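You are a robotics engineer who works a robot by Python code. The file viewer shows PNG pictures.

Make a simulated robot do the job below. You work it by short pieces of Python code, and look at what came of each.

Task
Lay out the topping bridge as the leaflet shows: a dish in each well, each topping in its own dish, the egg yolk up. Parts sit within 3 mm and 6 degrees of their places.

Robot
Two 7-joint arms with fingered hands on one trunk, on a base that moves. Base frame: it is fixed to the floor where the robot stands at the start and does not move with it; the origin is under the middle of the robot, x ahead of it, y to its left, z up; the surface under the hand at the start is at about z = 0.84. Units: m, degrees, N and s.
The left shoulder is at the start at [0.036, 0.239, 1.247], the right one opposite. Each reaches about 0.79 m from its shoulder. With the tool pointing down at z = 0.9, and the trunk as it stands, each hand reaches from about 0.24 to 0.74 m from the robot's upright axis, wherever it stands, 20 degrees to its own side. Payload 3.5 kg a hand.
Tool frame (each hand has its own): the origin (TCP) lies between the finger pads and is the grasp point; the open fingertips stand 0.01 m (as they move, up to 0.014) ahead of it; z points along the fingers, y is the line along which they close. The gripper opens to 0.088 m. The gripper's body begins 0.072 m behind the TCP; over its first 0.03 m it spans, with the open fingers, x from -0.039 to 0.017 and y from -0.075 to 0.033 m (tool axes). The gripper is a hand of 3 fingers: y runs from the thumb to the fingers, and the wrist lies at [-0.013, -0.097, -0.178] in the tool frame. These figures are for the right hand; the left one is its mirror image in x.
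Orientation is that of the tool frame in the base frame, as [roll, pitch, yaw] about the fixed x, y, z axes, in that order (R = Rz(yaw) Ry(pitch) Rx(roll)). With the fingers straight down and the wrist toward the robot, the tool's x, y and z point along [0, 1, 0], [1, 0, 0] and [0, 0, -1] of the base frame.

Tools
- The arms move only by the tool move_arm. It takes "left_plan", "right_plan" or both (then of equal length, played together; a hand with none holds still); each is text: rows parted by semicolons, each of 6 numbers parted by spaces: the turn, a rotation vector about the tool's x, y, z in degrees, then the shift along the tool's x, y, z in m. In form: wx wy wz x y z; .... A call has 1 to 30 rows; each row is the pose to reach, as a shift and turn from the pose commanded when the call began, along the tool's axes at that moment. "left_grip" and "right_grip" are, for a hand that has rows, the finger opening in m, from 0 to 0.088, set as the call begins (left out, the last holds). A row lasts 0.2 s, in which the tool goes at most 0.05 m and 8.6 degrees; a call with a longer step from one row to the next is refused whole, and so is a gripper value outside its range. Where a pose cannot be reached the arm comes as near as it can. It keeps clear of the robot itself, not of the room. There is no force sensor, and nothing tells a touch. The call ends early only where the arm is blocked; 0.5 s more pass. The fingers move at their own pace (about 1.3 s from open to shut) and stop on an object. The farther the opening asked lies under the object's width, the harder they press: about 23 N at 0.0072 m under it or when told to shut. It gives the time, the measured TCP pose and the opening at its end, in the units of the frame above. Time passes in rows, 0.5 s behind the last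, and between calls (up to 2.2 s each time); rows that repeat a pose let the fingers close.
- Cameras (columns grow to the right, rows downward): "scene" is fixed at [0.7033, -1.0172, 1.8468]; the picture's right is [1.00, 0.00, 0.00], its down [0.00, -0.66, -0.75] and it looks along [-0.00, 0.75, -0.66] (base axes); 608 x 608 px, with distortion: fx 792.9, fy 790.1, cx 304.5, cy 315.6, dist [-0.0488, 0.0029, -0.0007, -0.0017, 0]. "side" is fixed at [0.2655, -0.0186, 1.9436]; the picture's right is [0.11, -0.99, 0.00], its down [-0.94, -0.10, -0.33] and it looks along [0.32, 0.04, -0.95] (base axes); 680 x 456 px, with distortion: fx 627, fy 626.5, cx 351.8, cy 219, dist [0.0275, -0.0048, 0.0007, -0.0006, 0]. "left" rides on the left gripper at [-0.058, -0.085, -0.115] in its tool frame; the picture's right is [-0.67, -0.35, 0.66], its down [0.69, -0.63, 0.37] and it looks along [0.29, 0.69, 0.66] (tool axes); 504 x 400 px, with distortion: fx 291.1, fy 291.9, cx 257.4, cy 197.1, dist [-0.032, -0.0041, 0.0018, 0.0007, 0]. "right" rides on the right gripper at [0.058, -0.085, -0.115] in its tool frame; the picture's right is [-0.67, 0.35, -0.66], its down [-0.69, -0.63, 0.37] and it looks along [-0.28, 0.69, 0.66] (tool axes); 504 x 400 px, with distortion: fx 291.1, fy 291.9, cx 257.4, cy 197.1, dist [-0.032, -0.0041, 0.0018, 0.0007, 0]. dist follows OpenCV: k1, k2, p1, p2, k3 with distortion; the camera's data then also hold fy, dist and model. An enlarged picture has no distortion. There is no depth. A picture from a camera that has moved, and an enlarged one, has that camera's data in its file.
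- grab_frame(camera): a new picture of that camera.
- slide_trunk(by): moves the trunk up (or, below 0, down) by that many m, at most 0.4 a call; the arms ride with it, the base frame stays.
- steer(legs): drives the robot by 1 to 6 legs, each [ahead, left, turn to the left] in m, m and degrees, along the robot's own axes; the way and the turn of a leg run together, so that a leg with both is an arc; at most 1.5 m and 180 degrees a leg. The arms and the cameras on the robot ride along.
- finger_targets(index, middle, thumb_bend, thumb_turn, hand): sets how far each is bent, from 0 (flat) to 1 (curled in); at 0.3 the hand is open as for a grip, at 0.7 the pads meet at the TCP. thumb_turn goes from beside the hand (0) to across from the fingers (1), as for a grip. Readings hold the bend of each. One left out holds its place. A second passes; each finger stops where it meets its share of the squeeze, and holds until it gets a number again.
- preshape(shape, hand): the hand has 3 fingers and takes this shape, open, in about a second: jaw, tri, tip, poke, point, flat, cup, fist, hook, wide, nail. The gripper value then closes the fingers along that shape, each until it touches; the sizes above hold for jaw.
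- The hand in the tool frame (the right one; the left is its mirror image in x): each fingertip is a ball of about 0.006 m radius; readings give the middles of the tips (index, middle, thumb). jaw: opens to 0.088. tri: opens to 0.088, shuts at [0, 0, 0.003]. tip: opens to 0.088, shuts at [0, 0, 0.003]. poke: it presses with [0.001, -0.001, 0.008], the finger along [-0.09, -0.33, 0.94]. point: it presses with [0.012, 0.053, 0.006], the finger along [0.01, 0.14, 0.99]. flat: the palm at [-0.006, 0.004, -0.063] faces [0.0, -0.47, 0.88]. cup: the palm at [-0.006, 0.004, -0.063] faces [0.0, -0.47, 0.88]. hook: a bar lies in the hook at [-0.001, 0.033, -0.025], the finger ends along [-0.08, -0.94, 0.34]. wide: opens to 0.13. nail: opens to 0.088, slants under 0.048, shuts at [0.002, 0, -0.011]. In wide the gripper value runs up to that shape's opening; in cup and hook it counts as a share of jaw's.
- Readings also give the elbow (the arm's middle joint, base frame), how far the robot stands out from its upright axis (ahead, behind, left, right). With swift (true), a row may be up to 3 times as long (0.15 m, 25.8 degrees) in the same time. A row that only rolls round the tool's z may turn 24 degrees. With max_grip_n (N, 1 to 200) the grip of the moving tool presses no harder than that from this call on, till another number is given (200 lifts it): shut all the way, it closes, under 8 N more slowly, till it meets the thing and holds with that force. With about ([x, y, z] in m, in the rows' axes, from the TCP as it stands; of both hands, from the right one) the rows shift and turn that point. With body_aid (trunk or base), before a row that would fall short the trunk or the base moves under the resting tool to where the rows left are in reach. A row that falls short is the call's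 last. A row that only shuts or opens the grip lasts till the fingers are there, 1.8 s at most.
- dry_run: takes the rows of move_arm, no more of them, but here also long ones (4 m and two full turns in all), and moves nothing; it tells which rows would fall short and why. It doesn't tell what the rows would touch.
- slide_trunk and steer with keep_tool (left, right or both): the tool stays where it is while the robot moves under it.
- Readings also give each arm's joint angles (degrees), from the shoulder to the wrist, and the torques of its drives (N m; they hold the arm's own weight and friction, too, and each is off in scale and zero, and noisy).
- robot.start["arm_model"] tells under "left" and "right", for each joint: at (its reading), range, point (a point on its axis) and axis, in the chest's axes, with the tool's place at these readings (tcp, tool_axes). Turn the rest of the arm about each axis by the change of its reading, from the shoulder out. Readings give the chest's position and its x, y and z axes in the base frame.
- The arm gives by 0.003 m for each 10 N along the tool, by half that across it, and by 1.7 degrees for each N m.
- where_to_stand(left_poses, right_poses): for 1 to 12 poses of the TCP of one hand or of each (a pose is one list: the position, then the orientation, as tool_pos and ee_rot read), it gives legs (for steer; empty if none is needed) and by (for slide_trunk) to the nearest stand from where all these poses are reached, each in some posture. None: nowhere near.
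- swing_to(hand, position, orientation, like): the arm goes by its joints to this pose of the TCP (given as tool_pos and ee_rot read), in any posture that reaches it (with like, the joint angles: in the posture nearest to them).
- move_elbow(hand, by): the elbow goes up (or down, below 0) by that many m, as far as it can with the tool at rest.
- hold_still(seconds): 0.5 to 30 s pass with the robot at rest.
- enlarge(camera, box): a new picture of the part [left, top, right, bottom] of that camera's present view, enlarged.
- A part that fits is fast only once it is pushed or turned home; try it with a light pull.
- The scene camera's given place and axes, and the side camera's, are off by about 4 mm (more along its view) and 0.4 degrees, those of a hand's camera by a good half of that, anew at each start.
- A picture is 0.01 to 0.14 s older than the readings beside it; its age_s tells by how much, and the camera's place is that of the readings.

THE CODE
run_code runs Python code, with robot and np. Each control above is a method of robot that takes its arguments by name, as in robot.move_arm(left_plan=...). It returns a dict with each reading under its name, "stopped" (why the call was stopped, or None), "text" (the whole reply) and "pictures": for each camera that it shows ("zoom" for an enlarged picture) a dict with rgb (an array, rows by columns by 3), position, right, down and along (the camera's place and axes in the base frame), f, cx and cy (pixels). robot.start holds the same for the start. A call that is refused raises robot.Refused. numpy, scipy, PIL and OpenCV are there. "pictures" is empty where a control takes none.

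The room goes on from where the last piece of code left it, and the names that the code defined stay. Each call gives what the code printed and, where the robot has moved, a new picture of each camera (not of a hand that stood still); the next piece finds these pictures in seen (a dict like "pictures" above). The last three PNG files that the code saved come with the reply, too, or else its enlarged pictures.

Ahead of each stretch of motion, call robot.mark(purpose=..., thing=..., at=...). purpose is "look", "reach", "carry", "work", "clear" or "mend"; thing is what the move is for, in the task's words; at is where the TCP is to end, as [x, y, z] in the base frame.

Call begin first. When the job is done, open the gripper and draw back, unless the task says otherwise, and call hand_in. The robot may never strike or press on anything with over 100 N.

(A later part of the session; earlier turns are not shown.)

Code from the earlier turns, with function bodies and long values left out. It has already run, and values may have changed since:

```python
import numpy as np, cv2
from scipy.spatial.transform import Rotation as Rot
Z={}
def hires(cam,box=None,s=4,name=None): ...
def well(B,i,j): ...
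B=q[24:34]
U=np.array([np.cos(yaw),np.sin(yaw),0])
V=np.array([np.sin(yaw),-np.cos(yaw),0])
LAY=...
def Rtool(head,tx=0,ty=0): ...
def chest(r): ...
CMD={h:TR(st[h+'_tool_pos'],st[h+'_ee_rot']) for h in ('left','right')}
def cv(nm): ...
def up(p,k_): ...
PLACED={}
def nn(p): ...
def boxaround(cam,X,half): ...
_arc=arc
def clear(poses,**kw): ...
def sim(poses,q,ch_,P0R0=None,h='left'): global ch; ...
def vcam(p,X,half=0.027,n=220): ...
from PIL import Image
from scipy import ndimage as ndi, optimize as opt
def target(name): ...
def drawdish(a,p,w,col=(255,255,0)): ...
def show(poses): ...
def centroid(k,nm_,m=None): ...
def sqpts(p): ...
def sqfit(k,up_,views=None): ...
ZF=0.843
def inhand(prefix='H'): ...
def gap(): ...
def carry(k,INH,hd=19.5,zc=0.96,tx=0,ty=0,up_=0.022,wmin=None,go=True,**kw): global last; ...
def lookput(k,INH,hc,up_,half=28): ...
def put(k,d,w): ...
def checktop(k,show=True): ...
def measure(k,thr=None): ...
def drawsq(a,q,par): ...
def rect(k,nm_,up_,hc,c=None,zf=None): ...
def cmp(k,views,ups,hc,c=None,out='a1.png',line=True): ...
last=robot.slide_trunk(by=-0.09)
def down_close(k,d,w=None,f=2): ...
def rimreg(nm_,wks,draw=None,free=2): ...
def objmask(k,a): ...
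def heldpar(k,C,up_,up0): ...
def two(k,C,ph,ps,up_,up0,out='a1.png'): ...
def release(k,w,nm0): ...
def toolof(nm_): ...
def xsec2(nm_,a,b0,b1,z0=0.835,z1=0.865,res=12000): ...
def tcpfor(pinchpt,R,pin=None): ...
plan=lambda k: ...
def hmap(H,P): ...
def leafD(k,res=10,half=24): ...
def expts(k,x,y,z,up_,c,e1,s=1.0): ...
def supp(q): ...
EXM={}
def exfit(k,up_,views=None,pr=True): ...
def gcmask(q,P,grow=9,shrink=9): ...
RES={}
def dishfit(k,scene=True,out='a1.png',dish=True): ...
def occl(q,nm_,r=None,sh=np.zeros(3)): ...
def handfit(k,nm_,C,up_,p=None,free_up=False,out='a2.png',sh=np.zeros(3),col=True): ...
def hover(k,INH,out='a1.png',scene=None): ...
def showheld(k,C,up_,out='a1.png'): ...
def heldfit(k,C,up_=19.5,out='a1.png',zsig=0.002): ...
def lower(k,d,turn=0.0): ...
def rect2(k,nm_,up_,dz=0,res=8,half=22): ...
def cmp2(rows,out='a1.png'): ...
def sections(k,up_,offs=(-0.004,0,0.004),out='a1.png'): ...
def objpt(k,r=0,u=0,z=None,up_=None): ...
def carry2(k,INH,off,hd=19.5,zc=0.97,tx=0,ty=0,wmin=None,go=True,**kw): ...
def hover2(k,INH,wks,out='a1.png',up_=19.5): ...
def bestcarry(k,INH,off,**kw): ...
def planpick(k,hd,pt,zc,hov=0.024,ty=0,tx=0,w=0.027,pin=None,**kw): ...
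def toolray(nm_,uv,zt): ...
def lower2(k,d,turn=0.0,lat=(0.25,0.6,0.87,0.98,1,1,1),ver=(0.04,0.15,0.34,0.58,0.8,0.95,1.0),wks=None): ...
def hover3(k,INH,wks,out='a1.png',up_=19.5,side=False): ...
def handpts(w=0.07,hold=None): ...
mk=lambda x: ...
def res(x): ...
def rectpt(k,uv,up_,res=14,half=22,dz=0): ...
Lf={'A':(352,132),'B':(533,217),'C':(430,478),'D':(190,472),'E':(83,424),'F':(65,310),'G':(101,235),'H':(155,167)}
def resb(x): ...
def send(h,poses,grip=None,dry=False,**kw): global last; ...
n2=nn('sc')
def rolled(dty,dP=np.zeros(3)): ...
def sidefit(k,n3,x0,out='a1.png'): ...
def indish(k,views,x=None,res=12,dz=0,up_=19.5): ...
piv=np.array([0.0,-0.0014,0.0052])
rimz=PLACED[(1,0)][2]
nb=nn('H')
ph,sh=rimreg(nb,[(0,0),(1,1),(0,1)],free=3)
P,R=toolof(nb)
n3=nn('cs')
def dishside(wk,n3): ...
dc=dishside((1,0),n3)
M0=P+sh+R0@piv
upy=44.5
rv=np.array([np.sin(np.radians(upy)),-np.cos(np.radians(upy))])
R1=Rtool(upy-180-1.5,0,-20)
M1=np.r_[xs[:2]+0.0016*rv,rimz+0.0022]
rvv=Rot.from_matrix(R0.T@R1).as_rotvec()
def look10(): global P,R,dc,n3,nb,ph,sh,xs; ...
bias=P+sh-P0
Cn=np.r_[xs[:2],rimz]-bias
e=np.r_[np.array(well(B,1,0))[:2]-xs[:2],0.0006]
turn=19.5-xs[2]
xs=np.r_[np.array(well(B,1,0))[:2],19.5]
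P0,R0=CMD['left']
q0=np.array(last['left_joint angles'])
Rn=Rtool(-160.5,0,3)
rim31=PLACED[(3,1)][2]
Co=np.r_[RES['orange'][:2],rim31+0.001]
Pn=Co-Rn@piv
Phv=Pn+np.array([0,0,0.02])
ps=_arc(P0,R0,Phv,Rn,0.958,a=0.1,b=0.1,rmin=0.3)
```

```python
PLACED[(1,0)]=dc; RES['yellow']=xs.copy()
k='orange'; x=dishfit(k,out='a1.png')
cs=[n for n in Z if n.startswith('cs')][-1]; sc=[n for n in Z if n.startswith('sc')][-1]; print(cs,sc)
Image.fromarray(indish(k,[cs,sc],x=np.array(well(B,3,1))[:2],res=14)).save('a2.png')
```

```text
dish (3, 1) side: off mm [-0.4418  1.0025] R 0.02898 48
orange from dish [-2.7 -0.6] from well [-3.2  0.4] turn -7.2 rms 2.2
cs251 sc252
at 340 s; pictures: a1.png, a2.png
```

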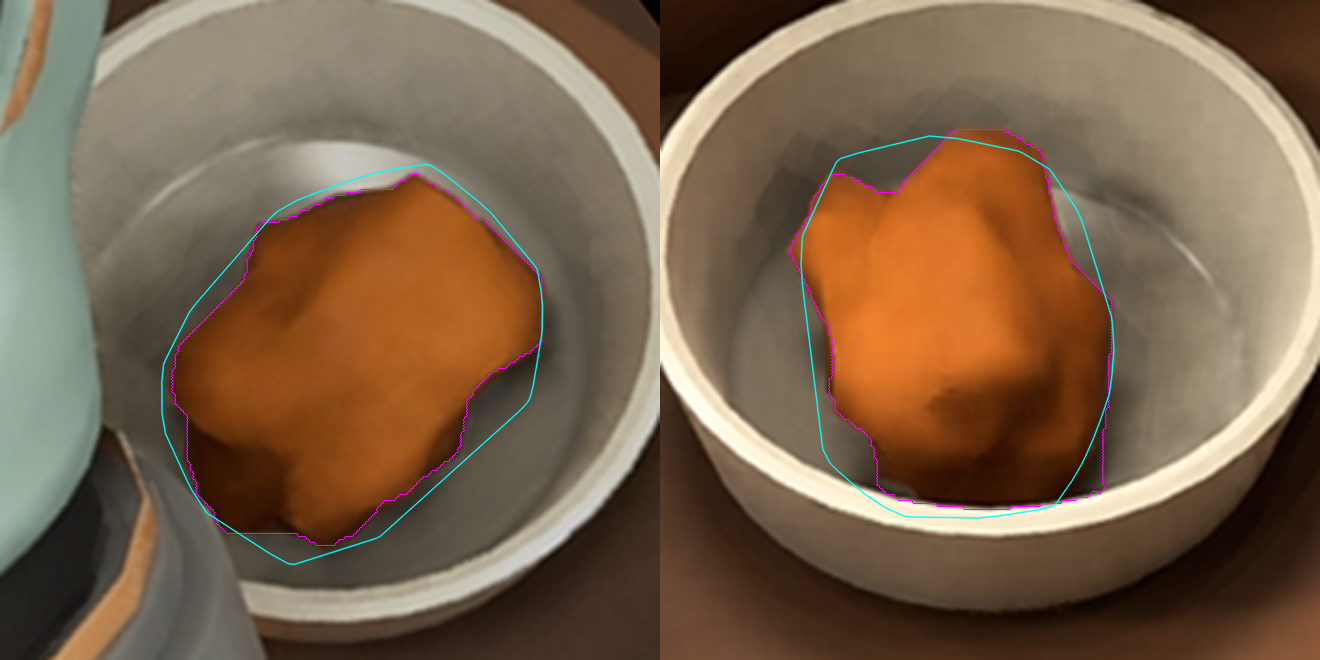

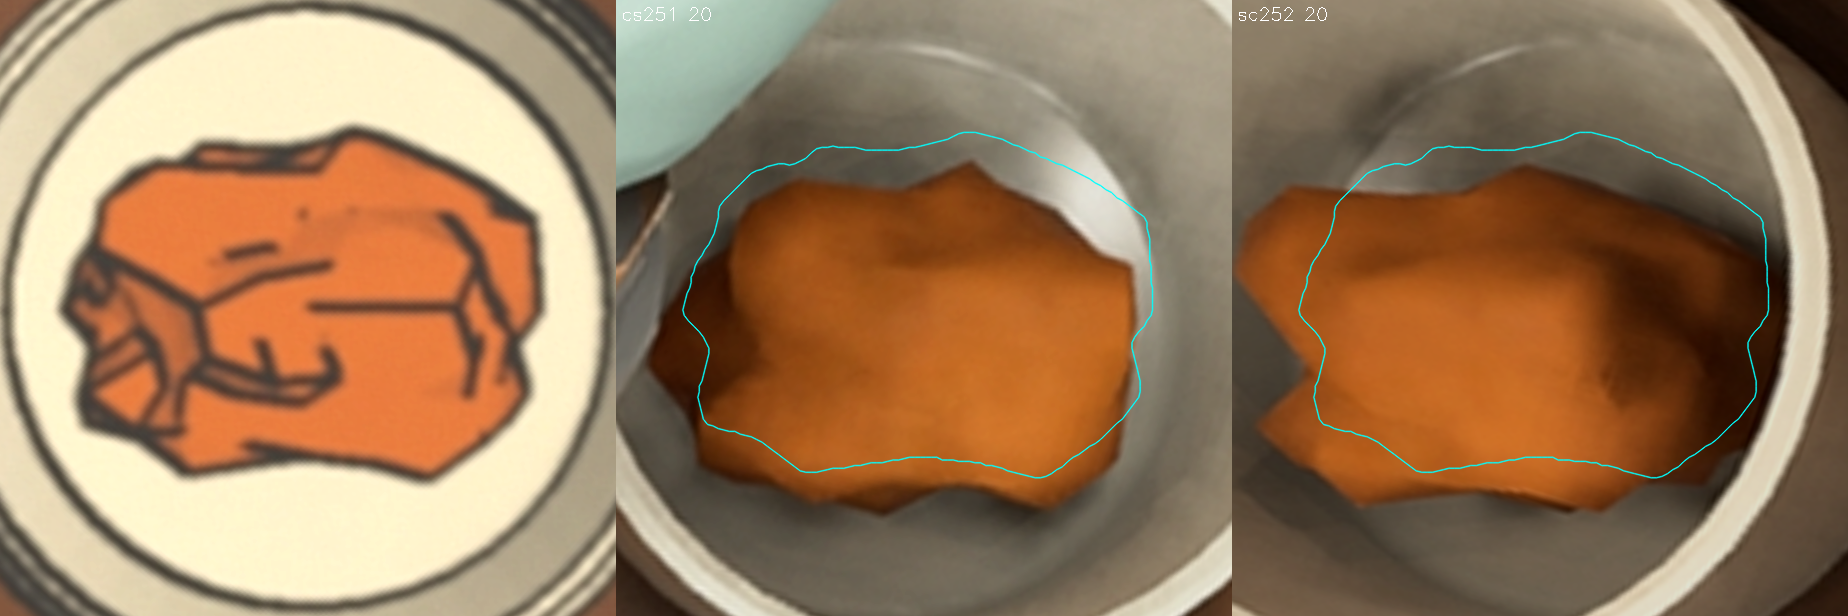

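```python
def bundle(k,Lf,obs,x0,res=14,z0=None):
    Cz=target(k)[2]+EXM[k][2]-ZF; keys=list(Lf); n=int(44*res)/2; a0=np.radians(19.5)
    def rp(uv): return np.r_[x0[:2],Cz]-(uv[1]-n)/res/1000*np.array([np.cos(a0),np.sin(a0),0])+(uv[0]-n)/res/1000*np.array([np.sin(a0),-np.cos(a0),0])
    def resb(x):
        o=[]; a=np.radians(x[2]); u=np.array([np.cos(a),np.sin(a)]); r_=np.array([np.sin(a),-np.cos(a)])
        for nm_,d in obs.items():
            c=cv(nm_)['position']
            for f,uv in d.items():
                z=x[4+keys.index(f)]; X=rp(uv); X=c+(X-c)*(z-c[2])/(X[2]-c[2])
                l=(np.array(Lf[f])-n)/res/1000*x[3]; o+=list((X[:2]-(x[:2]+l[0]*r_-l[1]*u))*1000)
        return np.r_[o,(x[4:]-Cz)*40,(x[3]-0.975)*60]
    r=opt.least_squares(resb,np.r_[x0[:2],19.5,0.975,[Cz]*len(keys)],x_scale=np.r_[1e-3,1e-3,2,.02,[1e-3]*len(keys)]); e=r.x[:2]-np.array(well(B,*LAY[k]))[:2]
    print(k,'from well U,V',round(e@U[:2]*1000,1),round(e@V[:2]*1000,1),'turn',round(r.x[2]-19.5,1),'scale',round(r.x[3],3),dict(zip(keys,np.round((r.x[4:]-target(k)[2])*1000,1))),'rms',round(float(np.std(r.fun)),2)); return r.x
obs={'cs251':{'A':(354,161),'B':(515,266),'C':(431,508),'D':(196,501),'E':(82,464),'F':(33,362),'H':(174,181)},
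     'sc252':{'A':(294,165),'C':(373,510),'D':(130,505),'E':(26,429),'H':(61,186)}}
xb=bundle('orange',Lf,obs,np.array(well(B,3,1)))
```

```text
orange from well U,V -3.0 -1.2 turn -0.7 scale 0.982 {'A': np.float64(10.8), 'B': np.float64(6.8), 'C': np.float64(10.4), 'D': np.float64(10.7), 'E': np.float64(10.6), 'F': np.float64(2.7), 'G': np.float64(6.8), 'H': np.float64(14.3)} rms 0.39
at 340 s; pictures: none, as the robot has not moved
```

```python
P0,R0=CMD['left']; q0=np.array(last['left_joint angles'])
Co=np.r_[xb[:2],rim31+0.001]; Pn=Co-Rn@piv; Phv=Pn+np.array([0,0,0.016])
ps=_arc(P0,R0,Phv,Rn,0.958,a=0.1,b=0.1,rmin=0.3)
print(len(ps),clear(ps,w=0.022,q=q0))
robot.mark(purpose='mend',thing='orange topping',at=[float(x) for x in Pn])
send('left',ps,grip=0.020); print(gap())
def look31(out=True):
    global nb,ph,sh,P,R,n2
    nb=nn('H'); hires('left',[200,60,480,390],4,nb); ph,sh=rimreg(nb,[(3,1),(2,1),(4,1)],free=3); P,R=toolof(nb); M=P+sh+R@piv; e=M-np.r_[well(B,3,1)[:2],rim31]; print('pinch mid U,V,z',np.round([e@U*1000,e@V*1000,e[2]*1000],1))
    a=drawdish(Z[nb]['rgb'].copy(),ph,(3,1)); Image.fromarray(a[500:1150,30:680]).save('a2.png')
    C=np.array(PLACED[(3,1)]); n2=nn('sc'); hires('scene',boxaround('scene',C,28),6,n2); q=up(vcam(cv(n2),C,half=0.036,n=300),3); Image.fromarray(drawdish(q['rgb'].copy(),q,(3,1))).save('a1.png')
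look31()
```

```text
9 [('W31', 0.0126, 8.0), ('W10', 0.0234, 0.0), ('post', 0.0235, 8.0), ('W30', 0.0272, 8.0), ('rail', 0.0282, 8.0)]
t 342.6 stopped None pos [ 0.6322 -0.2631  0.9215] rot [-179.9, -3.2, -70.8] w 0.0228
  q [46.7, 44.6, -18.6, 48.1, 126.3, -118.9, -62.7] elbow a0.539 b-0.084 z1.118 chest [0.0586, 0.0267, 1.2448]
  err mm [ 0.7171 -0.1366  1.8604] deg [-0.1556 -0.1605 -0.2946] tips [[-0.0008, 0.0166, 0.0029], [0.0083, -0.0035, -0.0399], [0.0, -0.0169, 0.0017]]
0.0215
rimreg H253 216 shift mm [ 0.51 -0.45 -0.57] mad 0.1
pinch mid U,V,z [-2.3 -2.4 18.7]
at 343 s; pictures: scene, left, side, a2.png, a1.png
```

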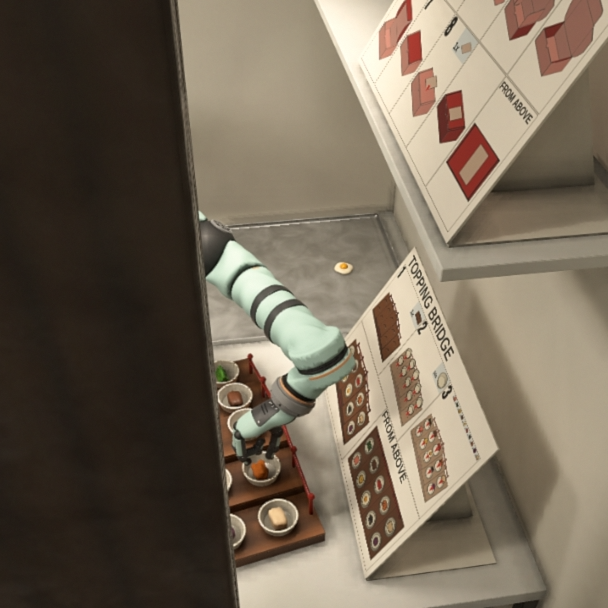

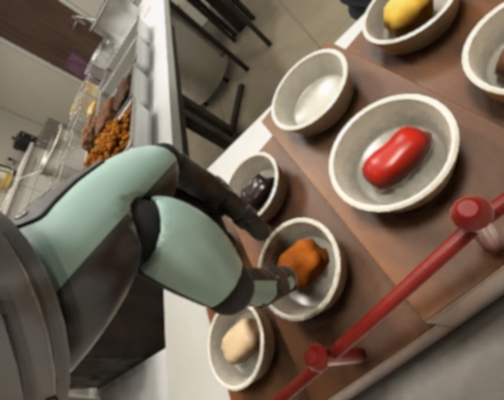

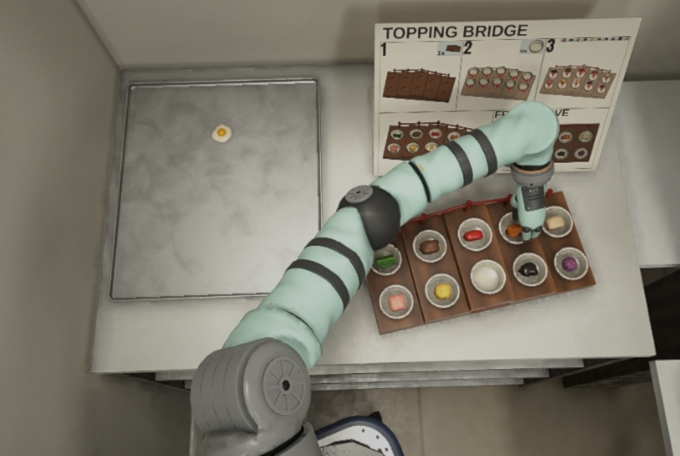

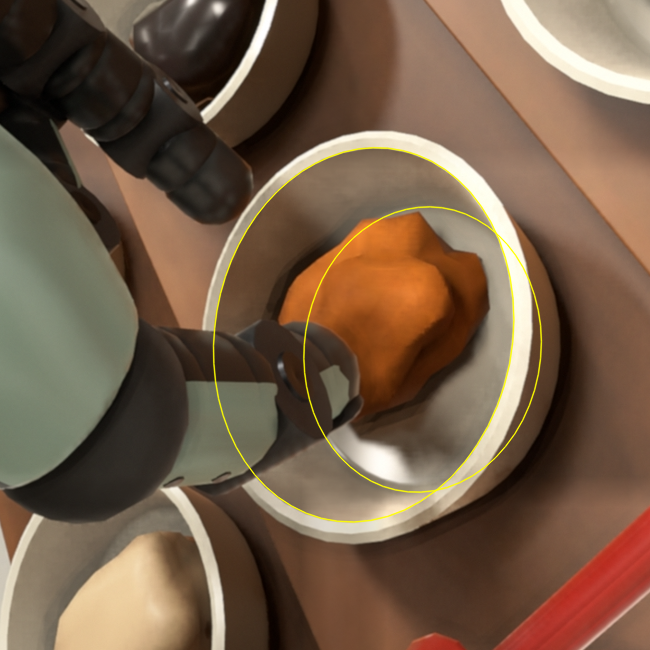

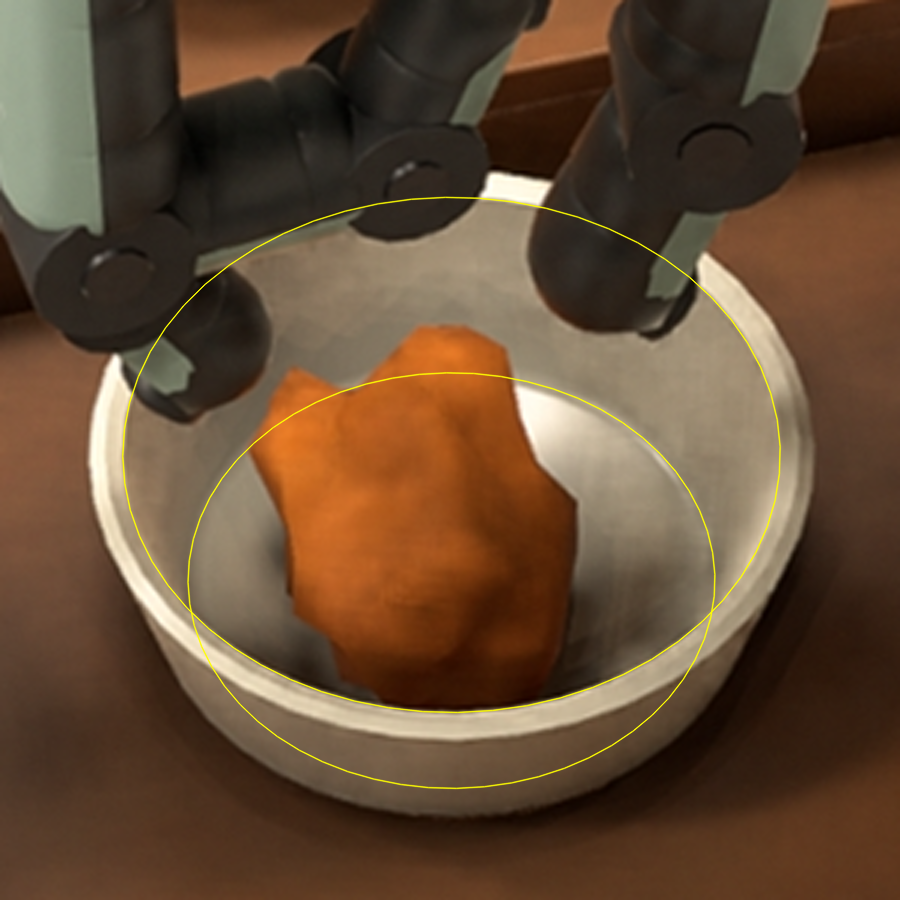

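```python
P0,R0=CMD['left']; d=0.0018*U+0.0011*V+np.array([0,0,-0.0175])
send('left',[(P0+np.r_[d[:2]*min(1,s*1.8),d[2]*s],R0) for s in (0.3,0.7,0.93,1.0)]); print(gap()); look31()
```

```text
t 344.2 stopped None pos [ 0.6329 -0.2639  0.9036] rot [-179.7, -3.1, -70.8] w 0.0228
  q [47.1, 42.9, -18.5, 44.4, 123.7, -117.1, -66.5] elbow a0.532 b-0.091 z1.116 chest [0.0586, 0.0265, 1.2448]
  err mm [-0.6469 -0.5008  1.4604] deg [ 0.0049 -0.3158 -0.284 ] tips [[-0.0008, 0.0166, 0.0029], [0.0083, -0.0035, -0.0399], [0.0, -0.0169, 0.0017]]
0.0215
rimreg H255 165 shift mm [-0.48  0.53 -0.65] mad 0.1
pinch mid U,V,z [-1.5 -1.   1.1]
at 344 s; pictures: scene, left, side, a2.png, a1.png
```

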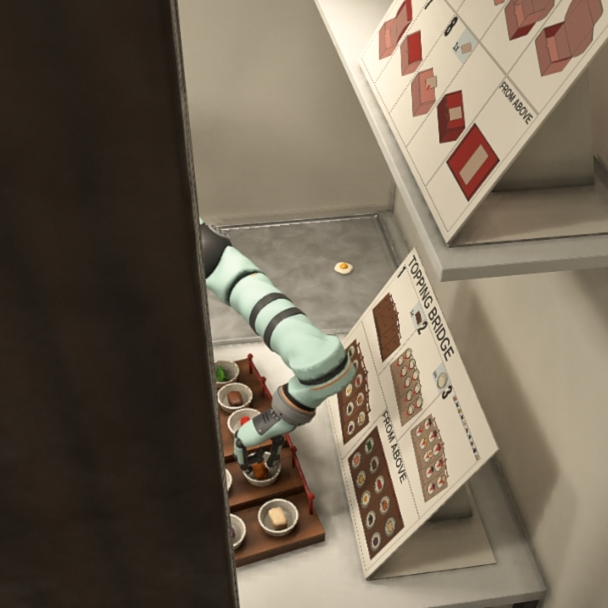

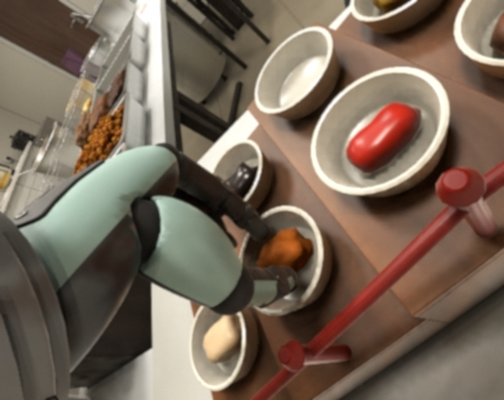

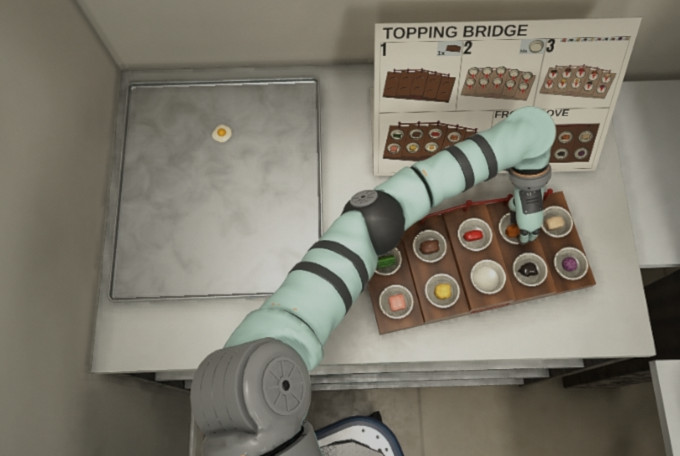

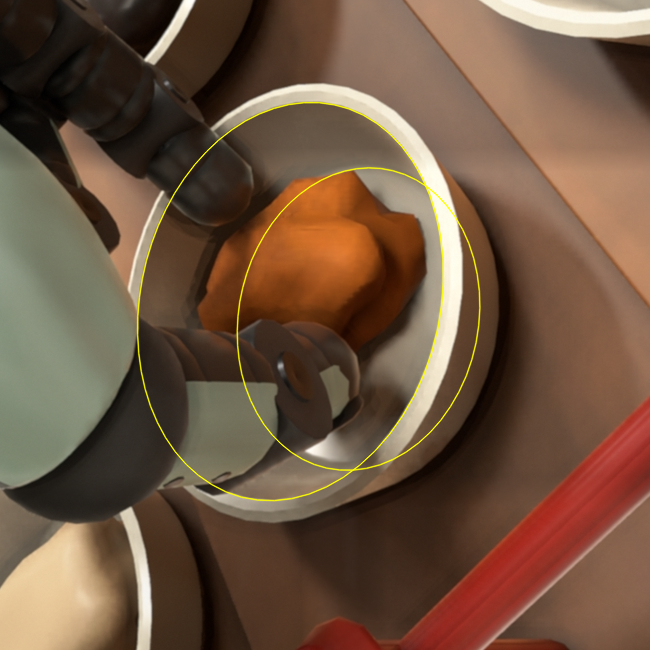

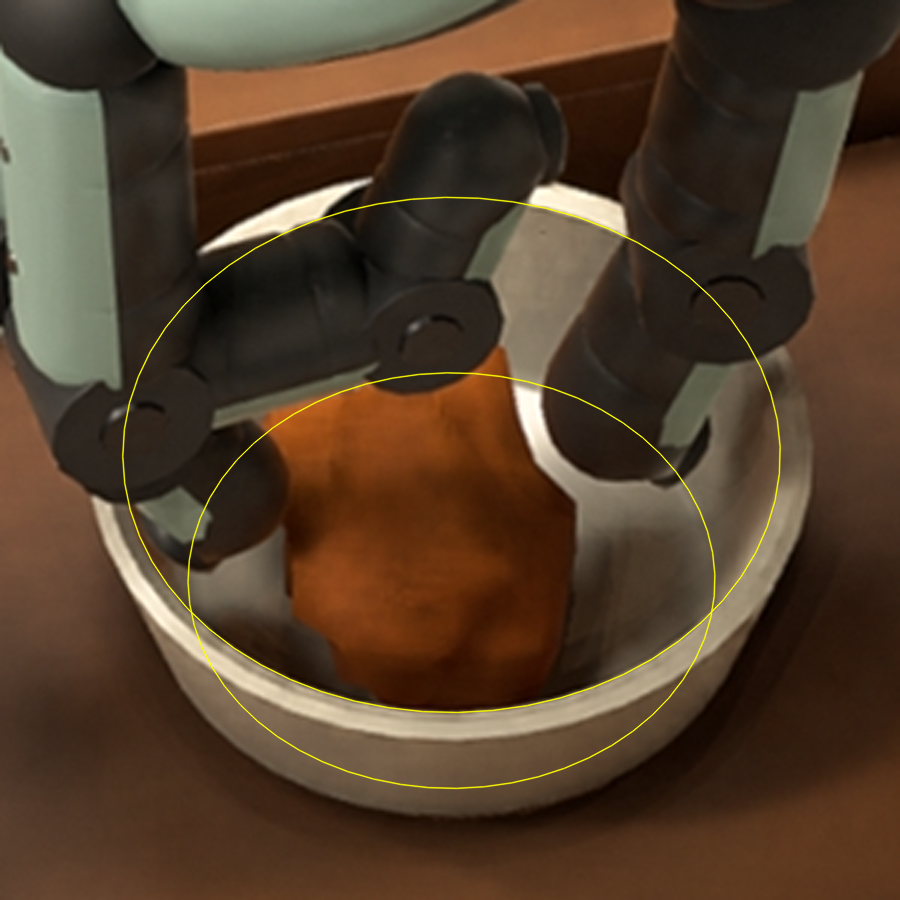

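```python
P0,R0=CMD['left']
send('left',[(P0+np.array([0,0,-0.0006]),R0)],grip=0.0,max_grip_n=1); print(gap()); n2_old=n2; look31()
C=np.array(PLACED[(3,1)]); Image.fromarray(np.hstack([up(vcam(cv(n),C,half=0.03,n=260),3)['rgb'] for n in (n2_old,n2)])).save('a1.png')
```

```text
t 345.5 stopped None pos [ 0.6328 -0.2637  0.9032] rot [-179.7, -3.1, -70.8] w 0.0123
  q [47.1, 42.8, -18.4, 44.2, 123.7, -117.1, -66.7] elbow a0.532 b-0.091 z1.116 chest [0.0585, 0.0266, 1.2448]
  err mm [-0.7469 -0.3008  1.6604] deg [ 0.0049 -0.3158 -0.284 ] tips [[-0.0004, 0.0121, 0.0033], [0.0072, -0.0026, -0.0412], [-0.0002, -0.0119, 0.0021]]
0.012
rimreg H257 177 shift mm [-0.52  0.55 -0.65] mad 0.1
pinch mid U,V,z [-1.6 -1.1  0.6]
at 346 s; pictures: scene, left, side, a2.png, a1.png
```

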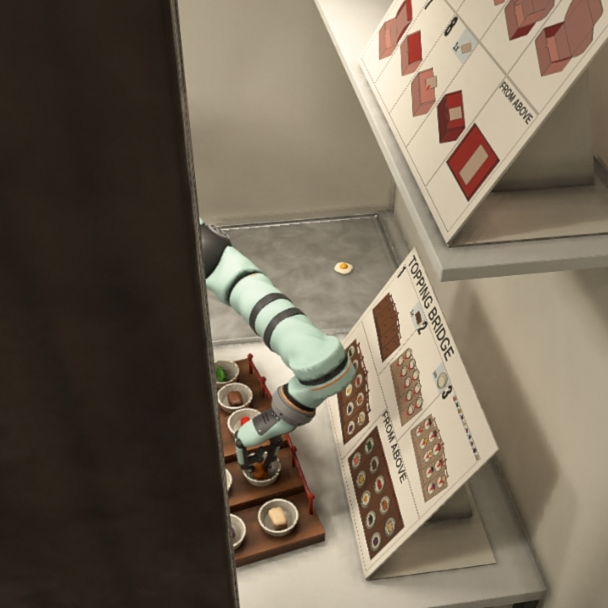

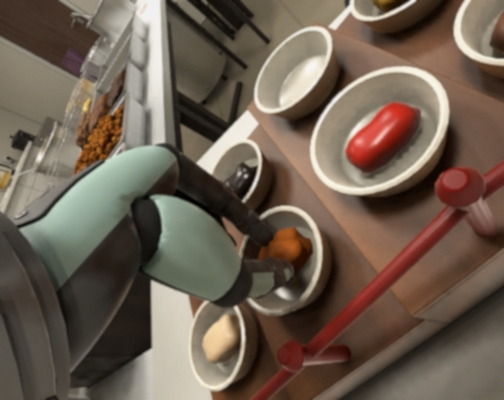

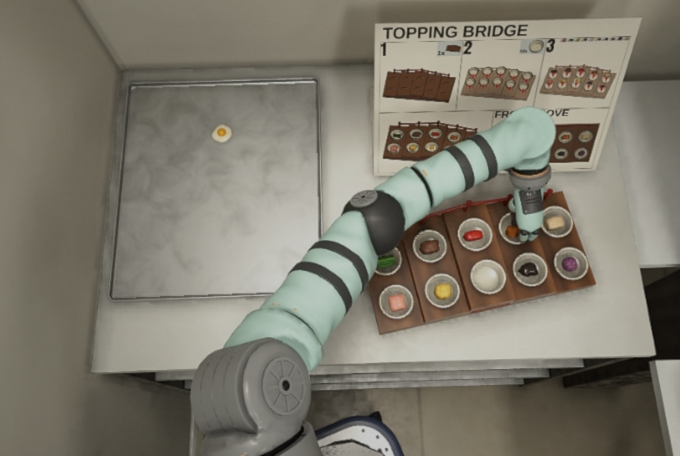

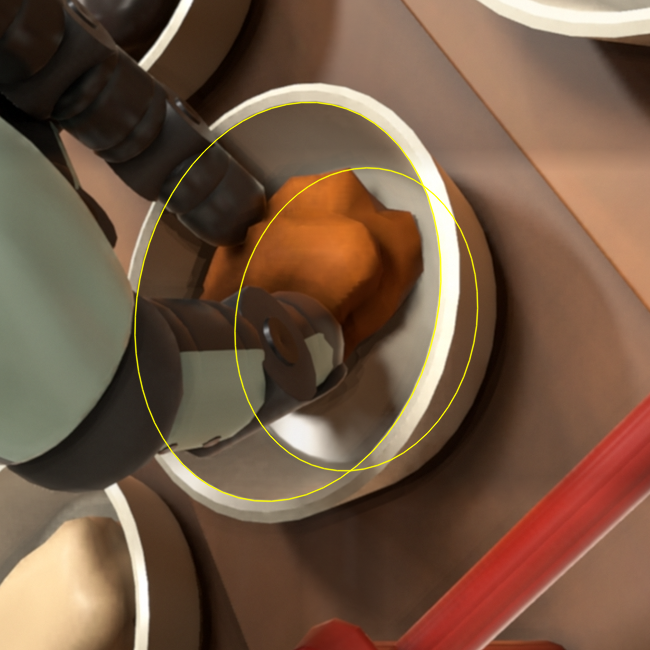

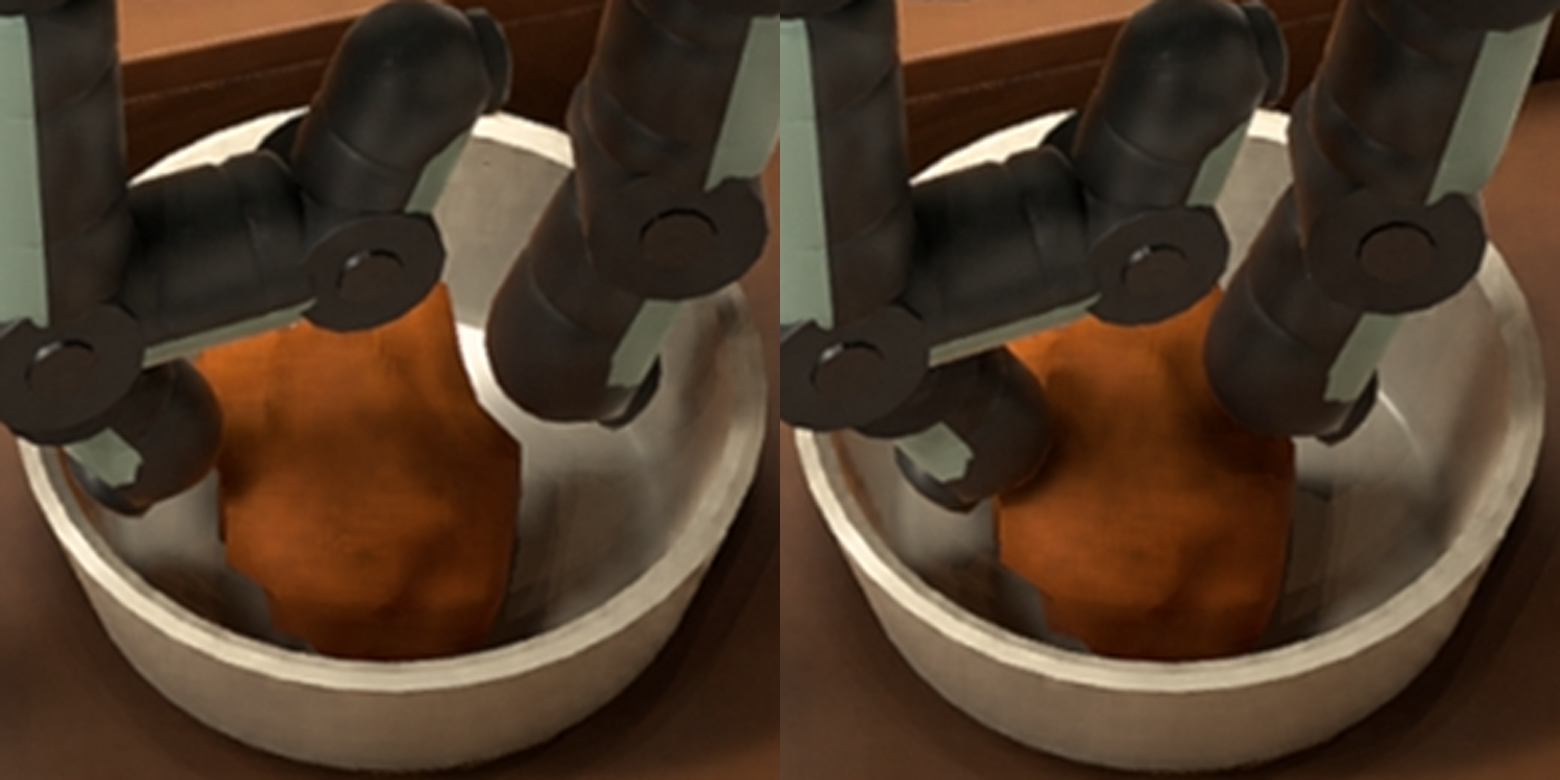

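```python
P0,R0=CMD['left']; d=0.0036*U+0.0009*V
send('left',[(P0+d*s,R0) for s in (0.3,0.75,1.0)]); print(gap()); n2_old=n2; look31()
Image.fromarray(np.hstack([up(vcam(cv(n),C,half=0.03,n=260),3)['rgb'] for n in (n2_old,n2)])).save('a1.png')
```

```text
t 346.3 stopped None pos [ 0.6367 -0.2617  0.9036] rot [-179.8, -3.1, -70.8] w 0.0119
  q [47.6, 42.8, -18.4, 42.7, 123.6, -117.4, -67.5] elbow a0.533 b-0.093 z1.113 chest [0.0582, 0.0266, 1.2448]
  err mm [-0.5408  1.3453  2.0604] deg [-0.0282 -0.2216 -0.2894] tips [[0.0004, 0.0126, 0.0037], [0.0072, -0.0026, -0.0412], [-0.0002, -0.0119, 0.0021]]
0.0126
rimreg H259 168 shift mm [1.1  0.67 0.8 ] mad 0.01
pinch mid U,V,z [ 1.6 -1.   0.5]
at 346 s; pictures: scene, left, side, a2.png, a1.png
```

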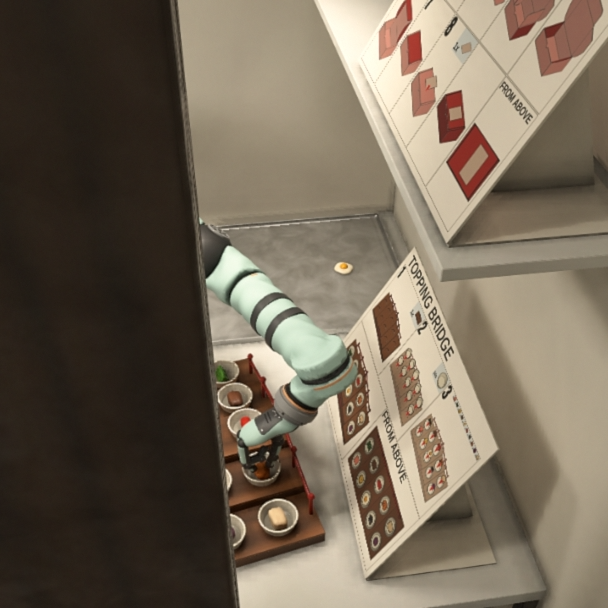

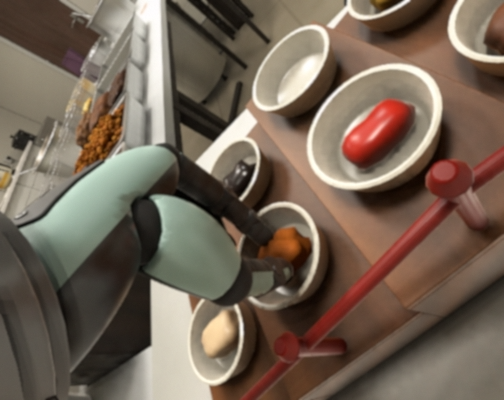

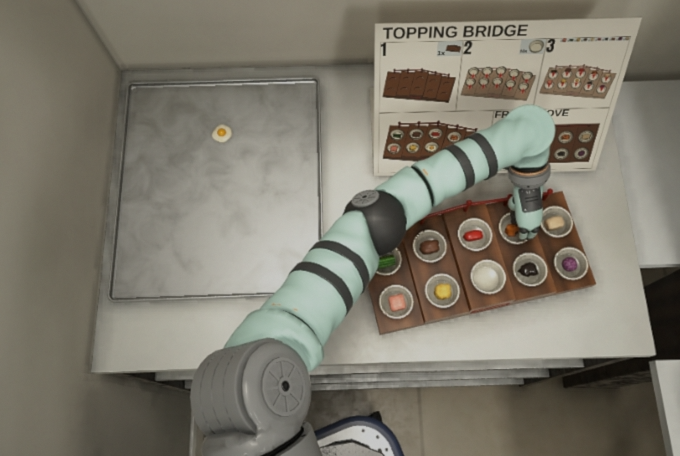

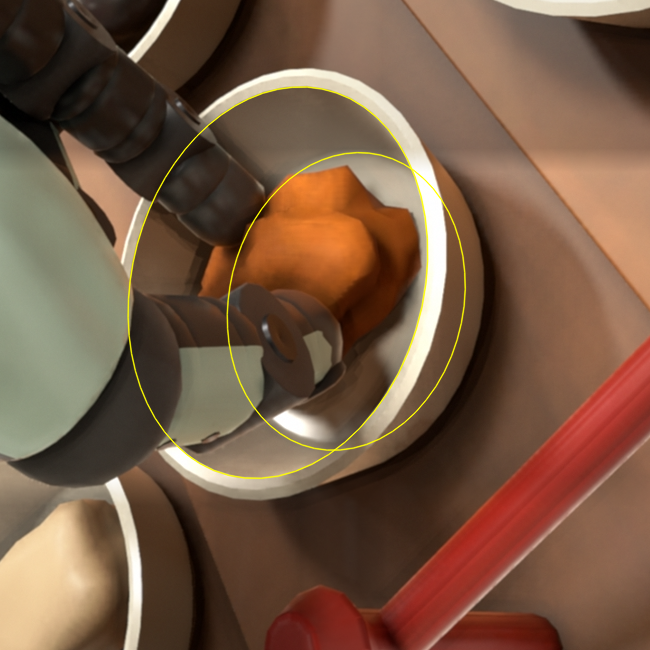

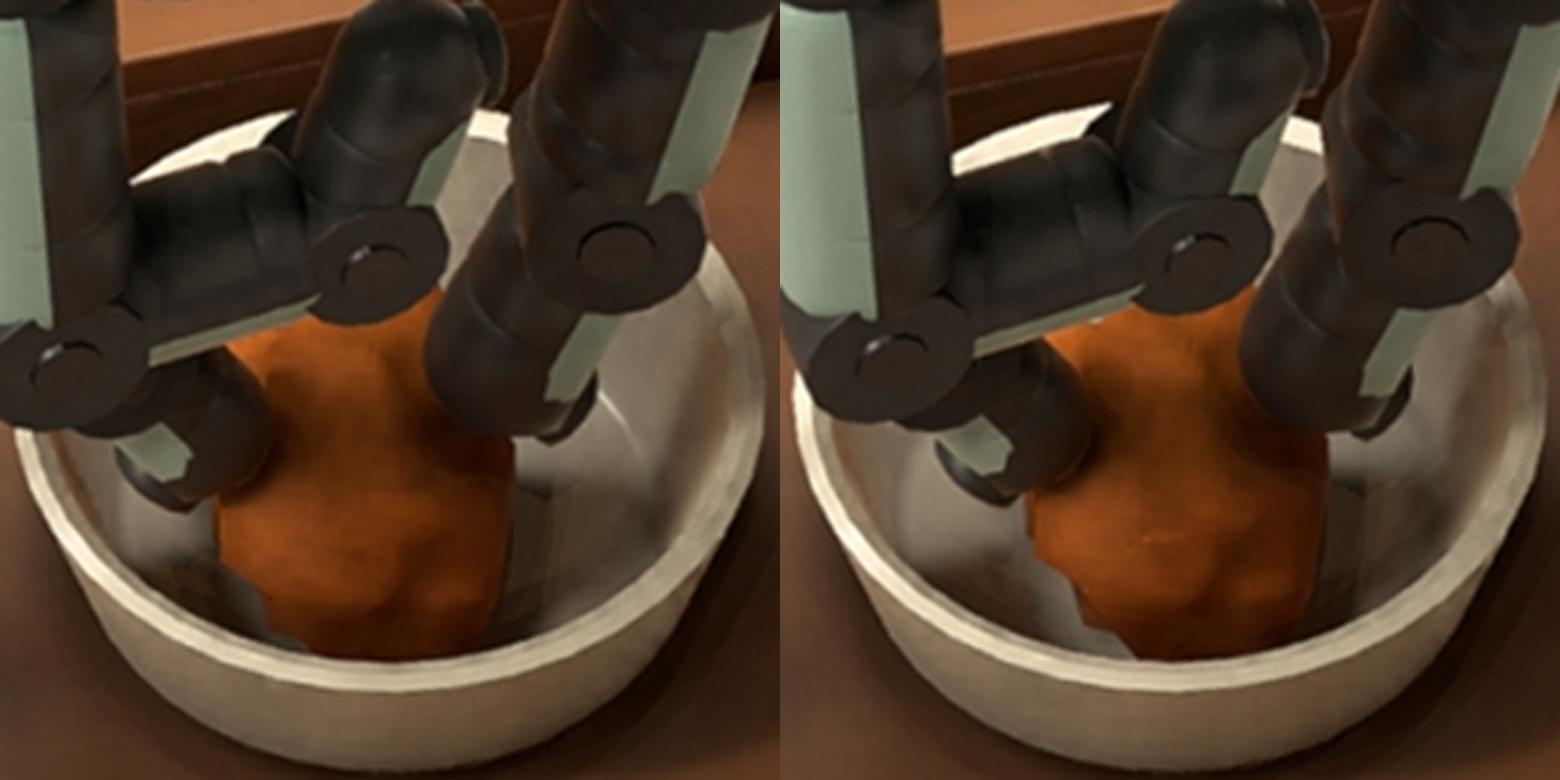

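```python
P0,R0=CMD['left']
robot.mark(purpose='clear',thing='orange topping',at=[float(x) for x in P0+np.array([0,0,0.026])])
send('left',[(P0+np.array([0,0,z]),R0) for z in (0.0005,0.005,0.015,0.026)],grip=0.018); print(gap()); look31()
Image.fromarray(indish('orange',[n2,nb],x=np.array(well(B,3,1))[:2],res=14)).save('a2.png'); print(n2,nb)
C=np.array(EXM['egg'][:3]); o=[]
for cam,pf in (('side','cs'),('scene','sc')):
    n=nn(pf); hires(cam,boxaround(cam,C,22),6,n); o.append(up(vcam(cv(n),C,half=0.026,n=210),3)['rgb']); print(n)
o.append(up(vcam(cv('H109'),C,half=0.026,n=210),3)['rgb']); Image.fromarray(np.hstack(o)).save('a3.png'); print(EXM['egg'])
```

```text
t 348.2 stopped None pos [ 0.6364 -0.2629  0.9289] rot [-179.7, -3.1, -70.8] w 0.019
  q [47.7, 45.1, -18.4, 47.3, 127.1, -120.1, -62.1] elbow a0.540 b-0.088 z1.126 chest [0.0586, 0.0267, 1.2448]
  err mm [-0.8408  0.1453  1.3604] deg [ 0.0049 -0.3158 -0.284 ] tips [[-0.0003, 0.0153, 0.0027], [0.0073, -0.0023, -0.0397], [-0.0002, -0.0146, 0.0021]]
0.0179
rimreg H261 225 shift mm [-0.06 -0.02  0.56] mad 0.1
pinch mid U,V,z [ 2.3 -0.9 26.7]
sc262 H261
cs263
sc264
[ 0.781   0.2952  0.8468 62.6616  0.0098  1.2342  1.0003]
at 348 s; pictures: scene, left, side, a1.png, a2.png, a3.png
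```

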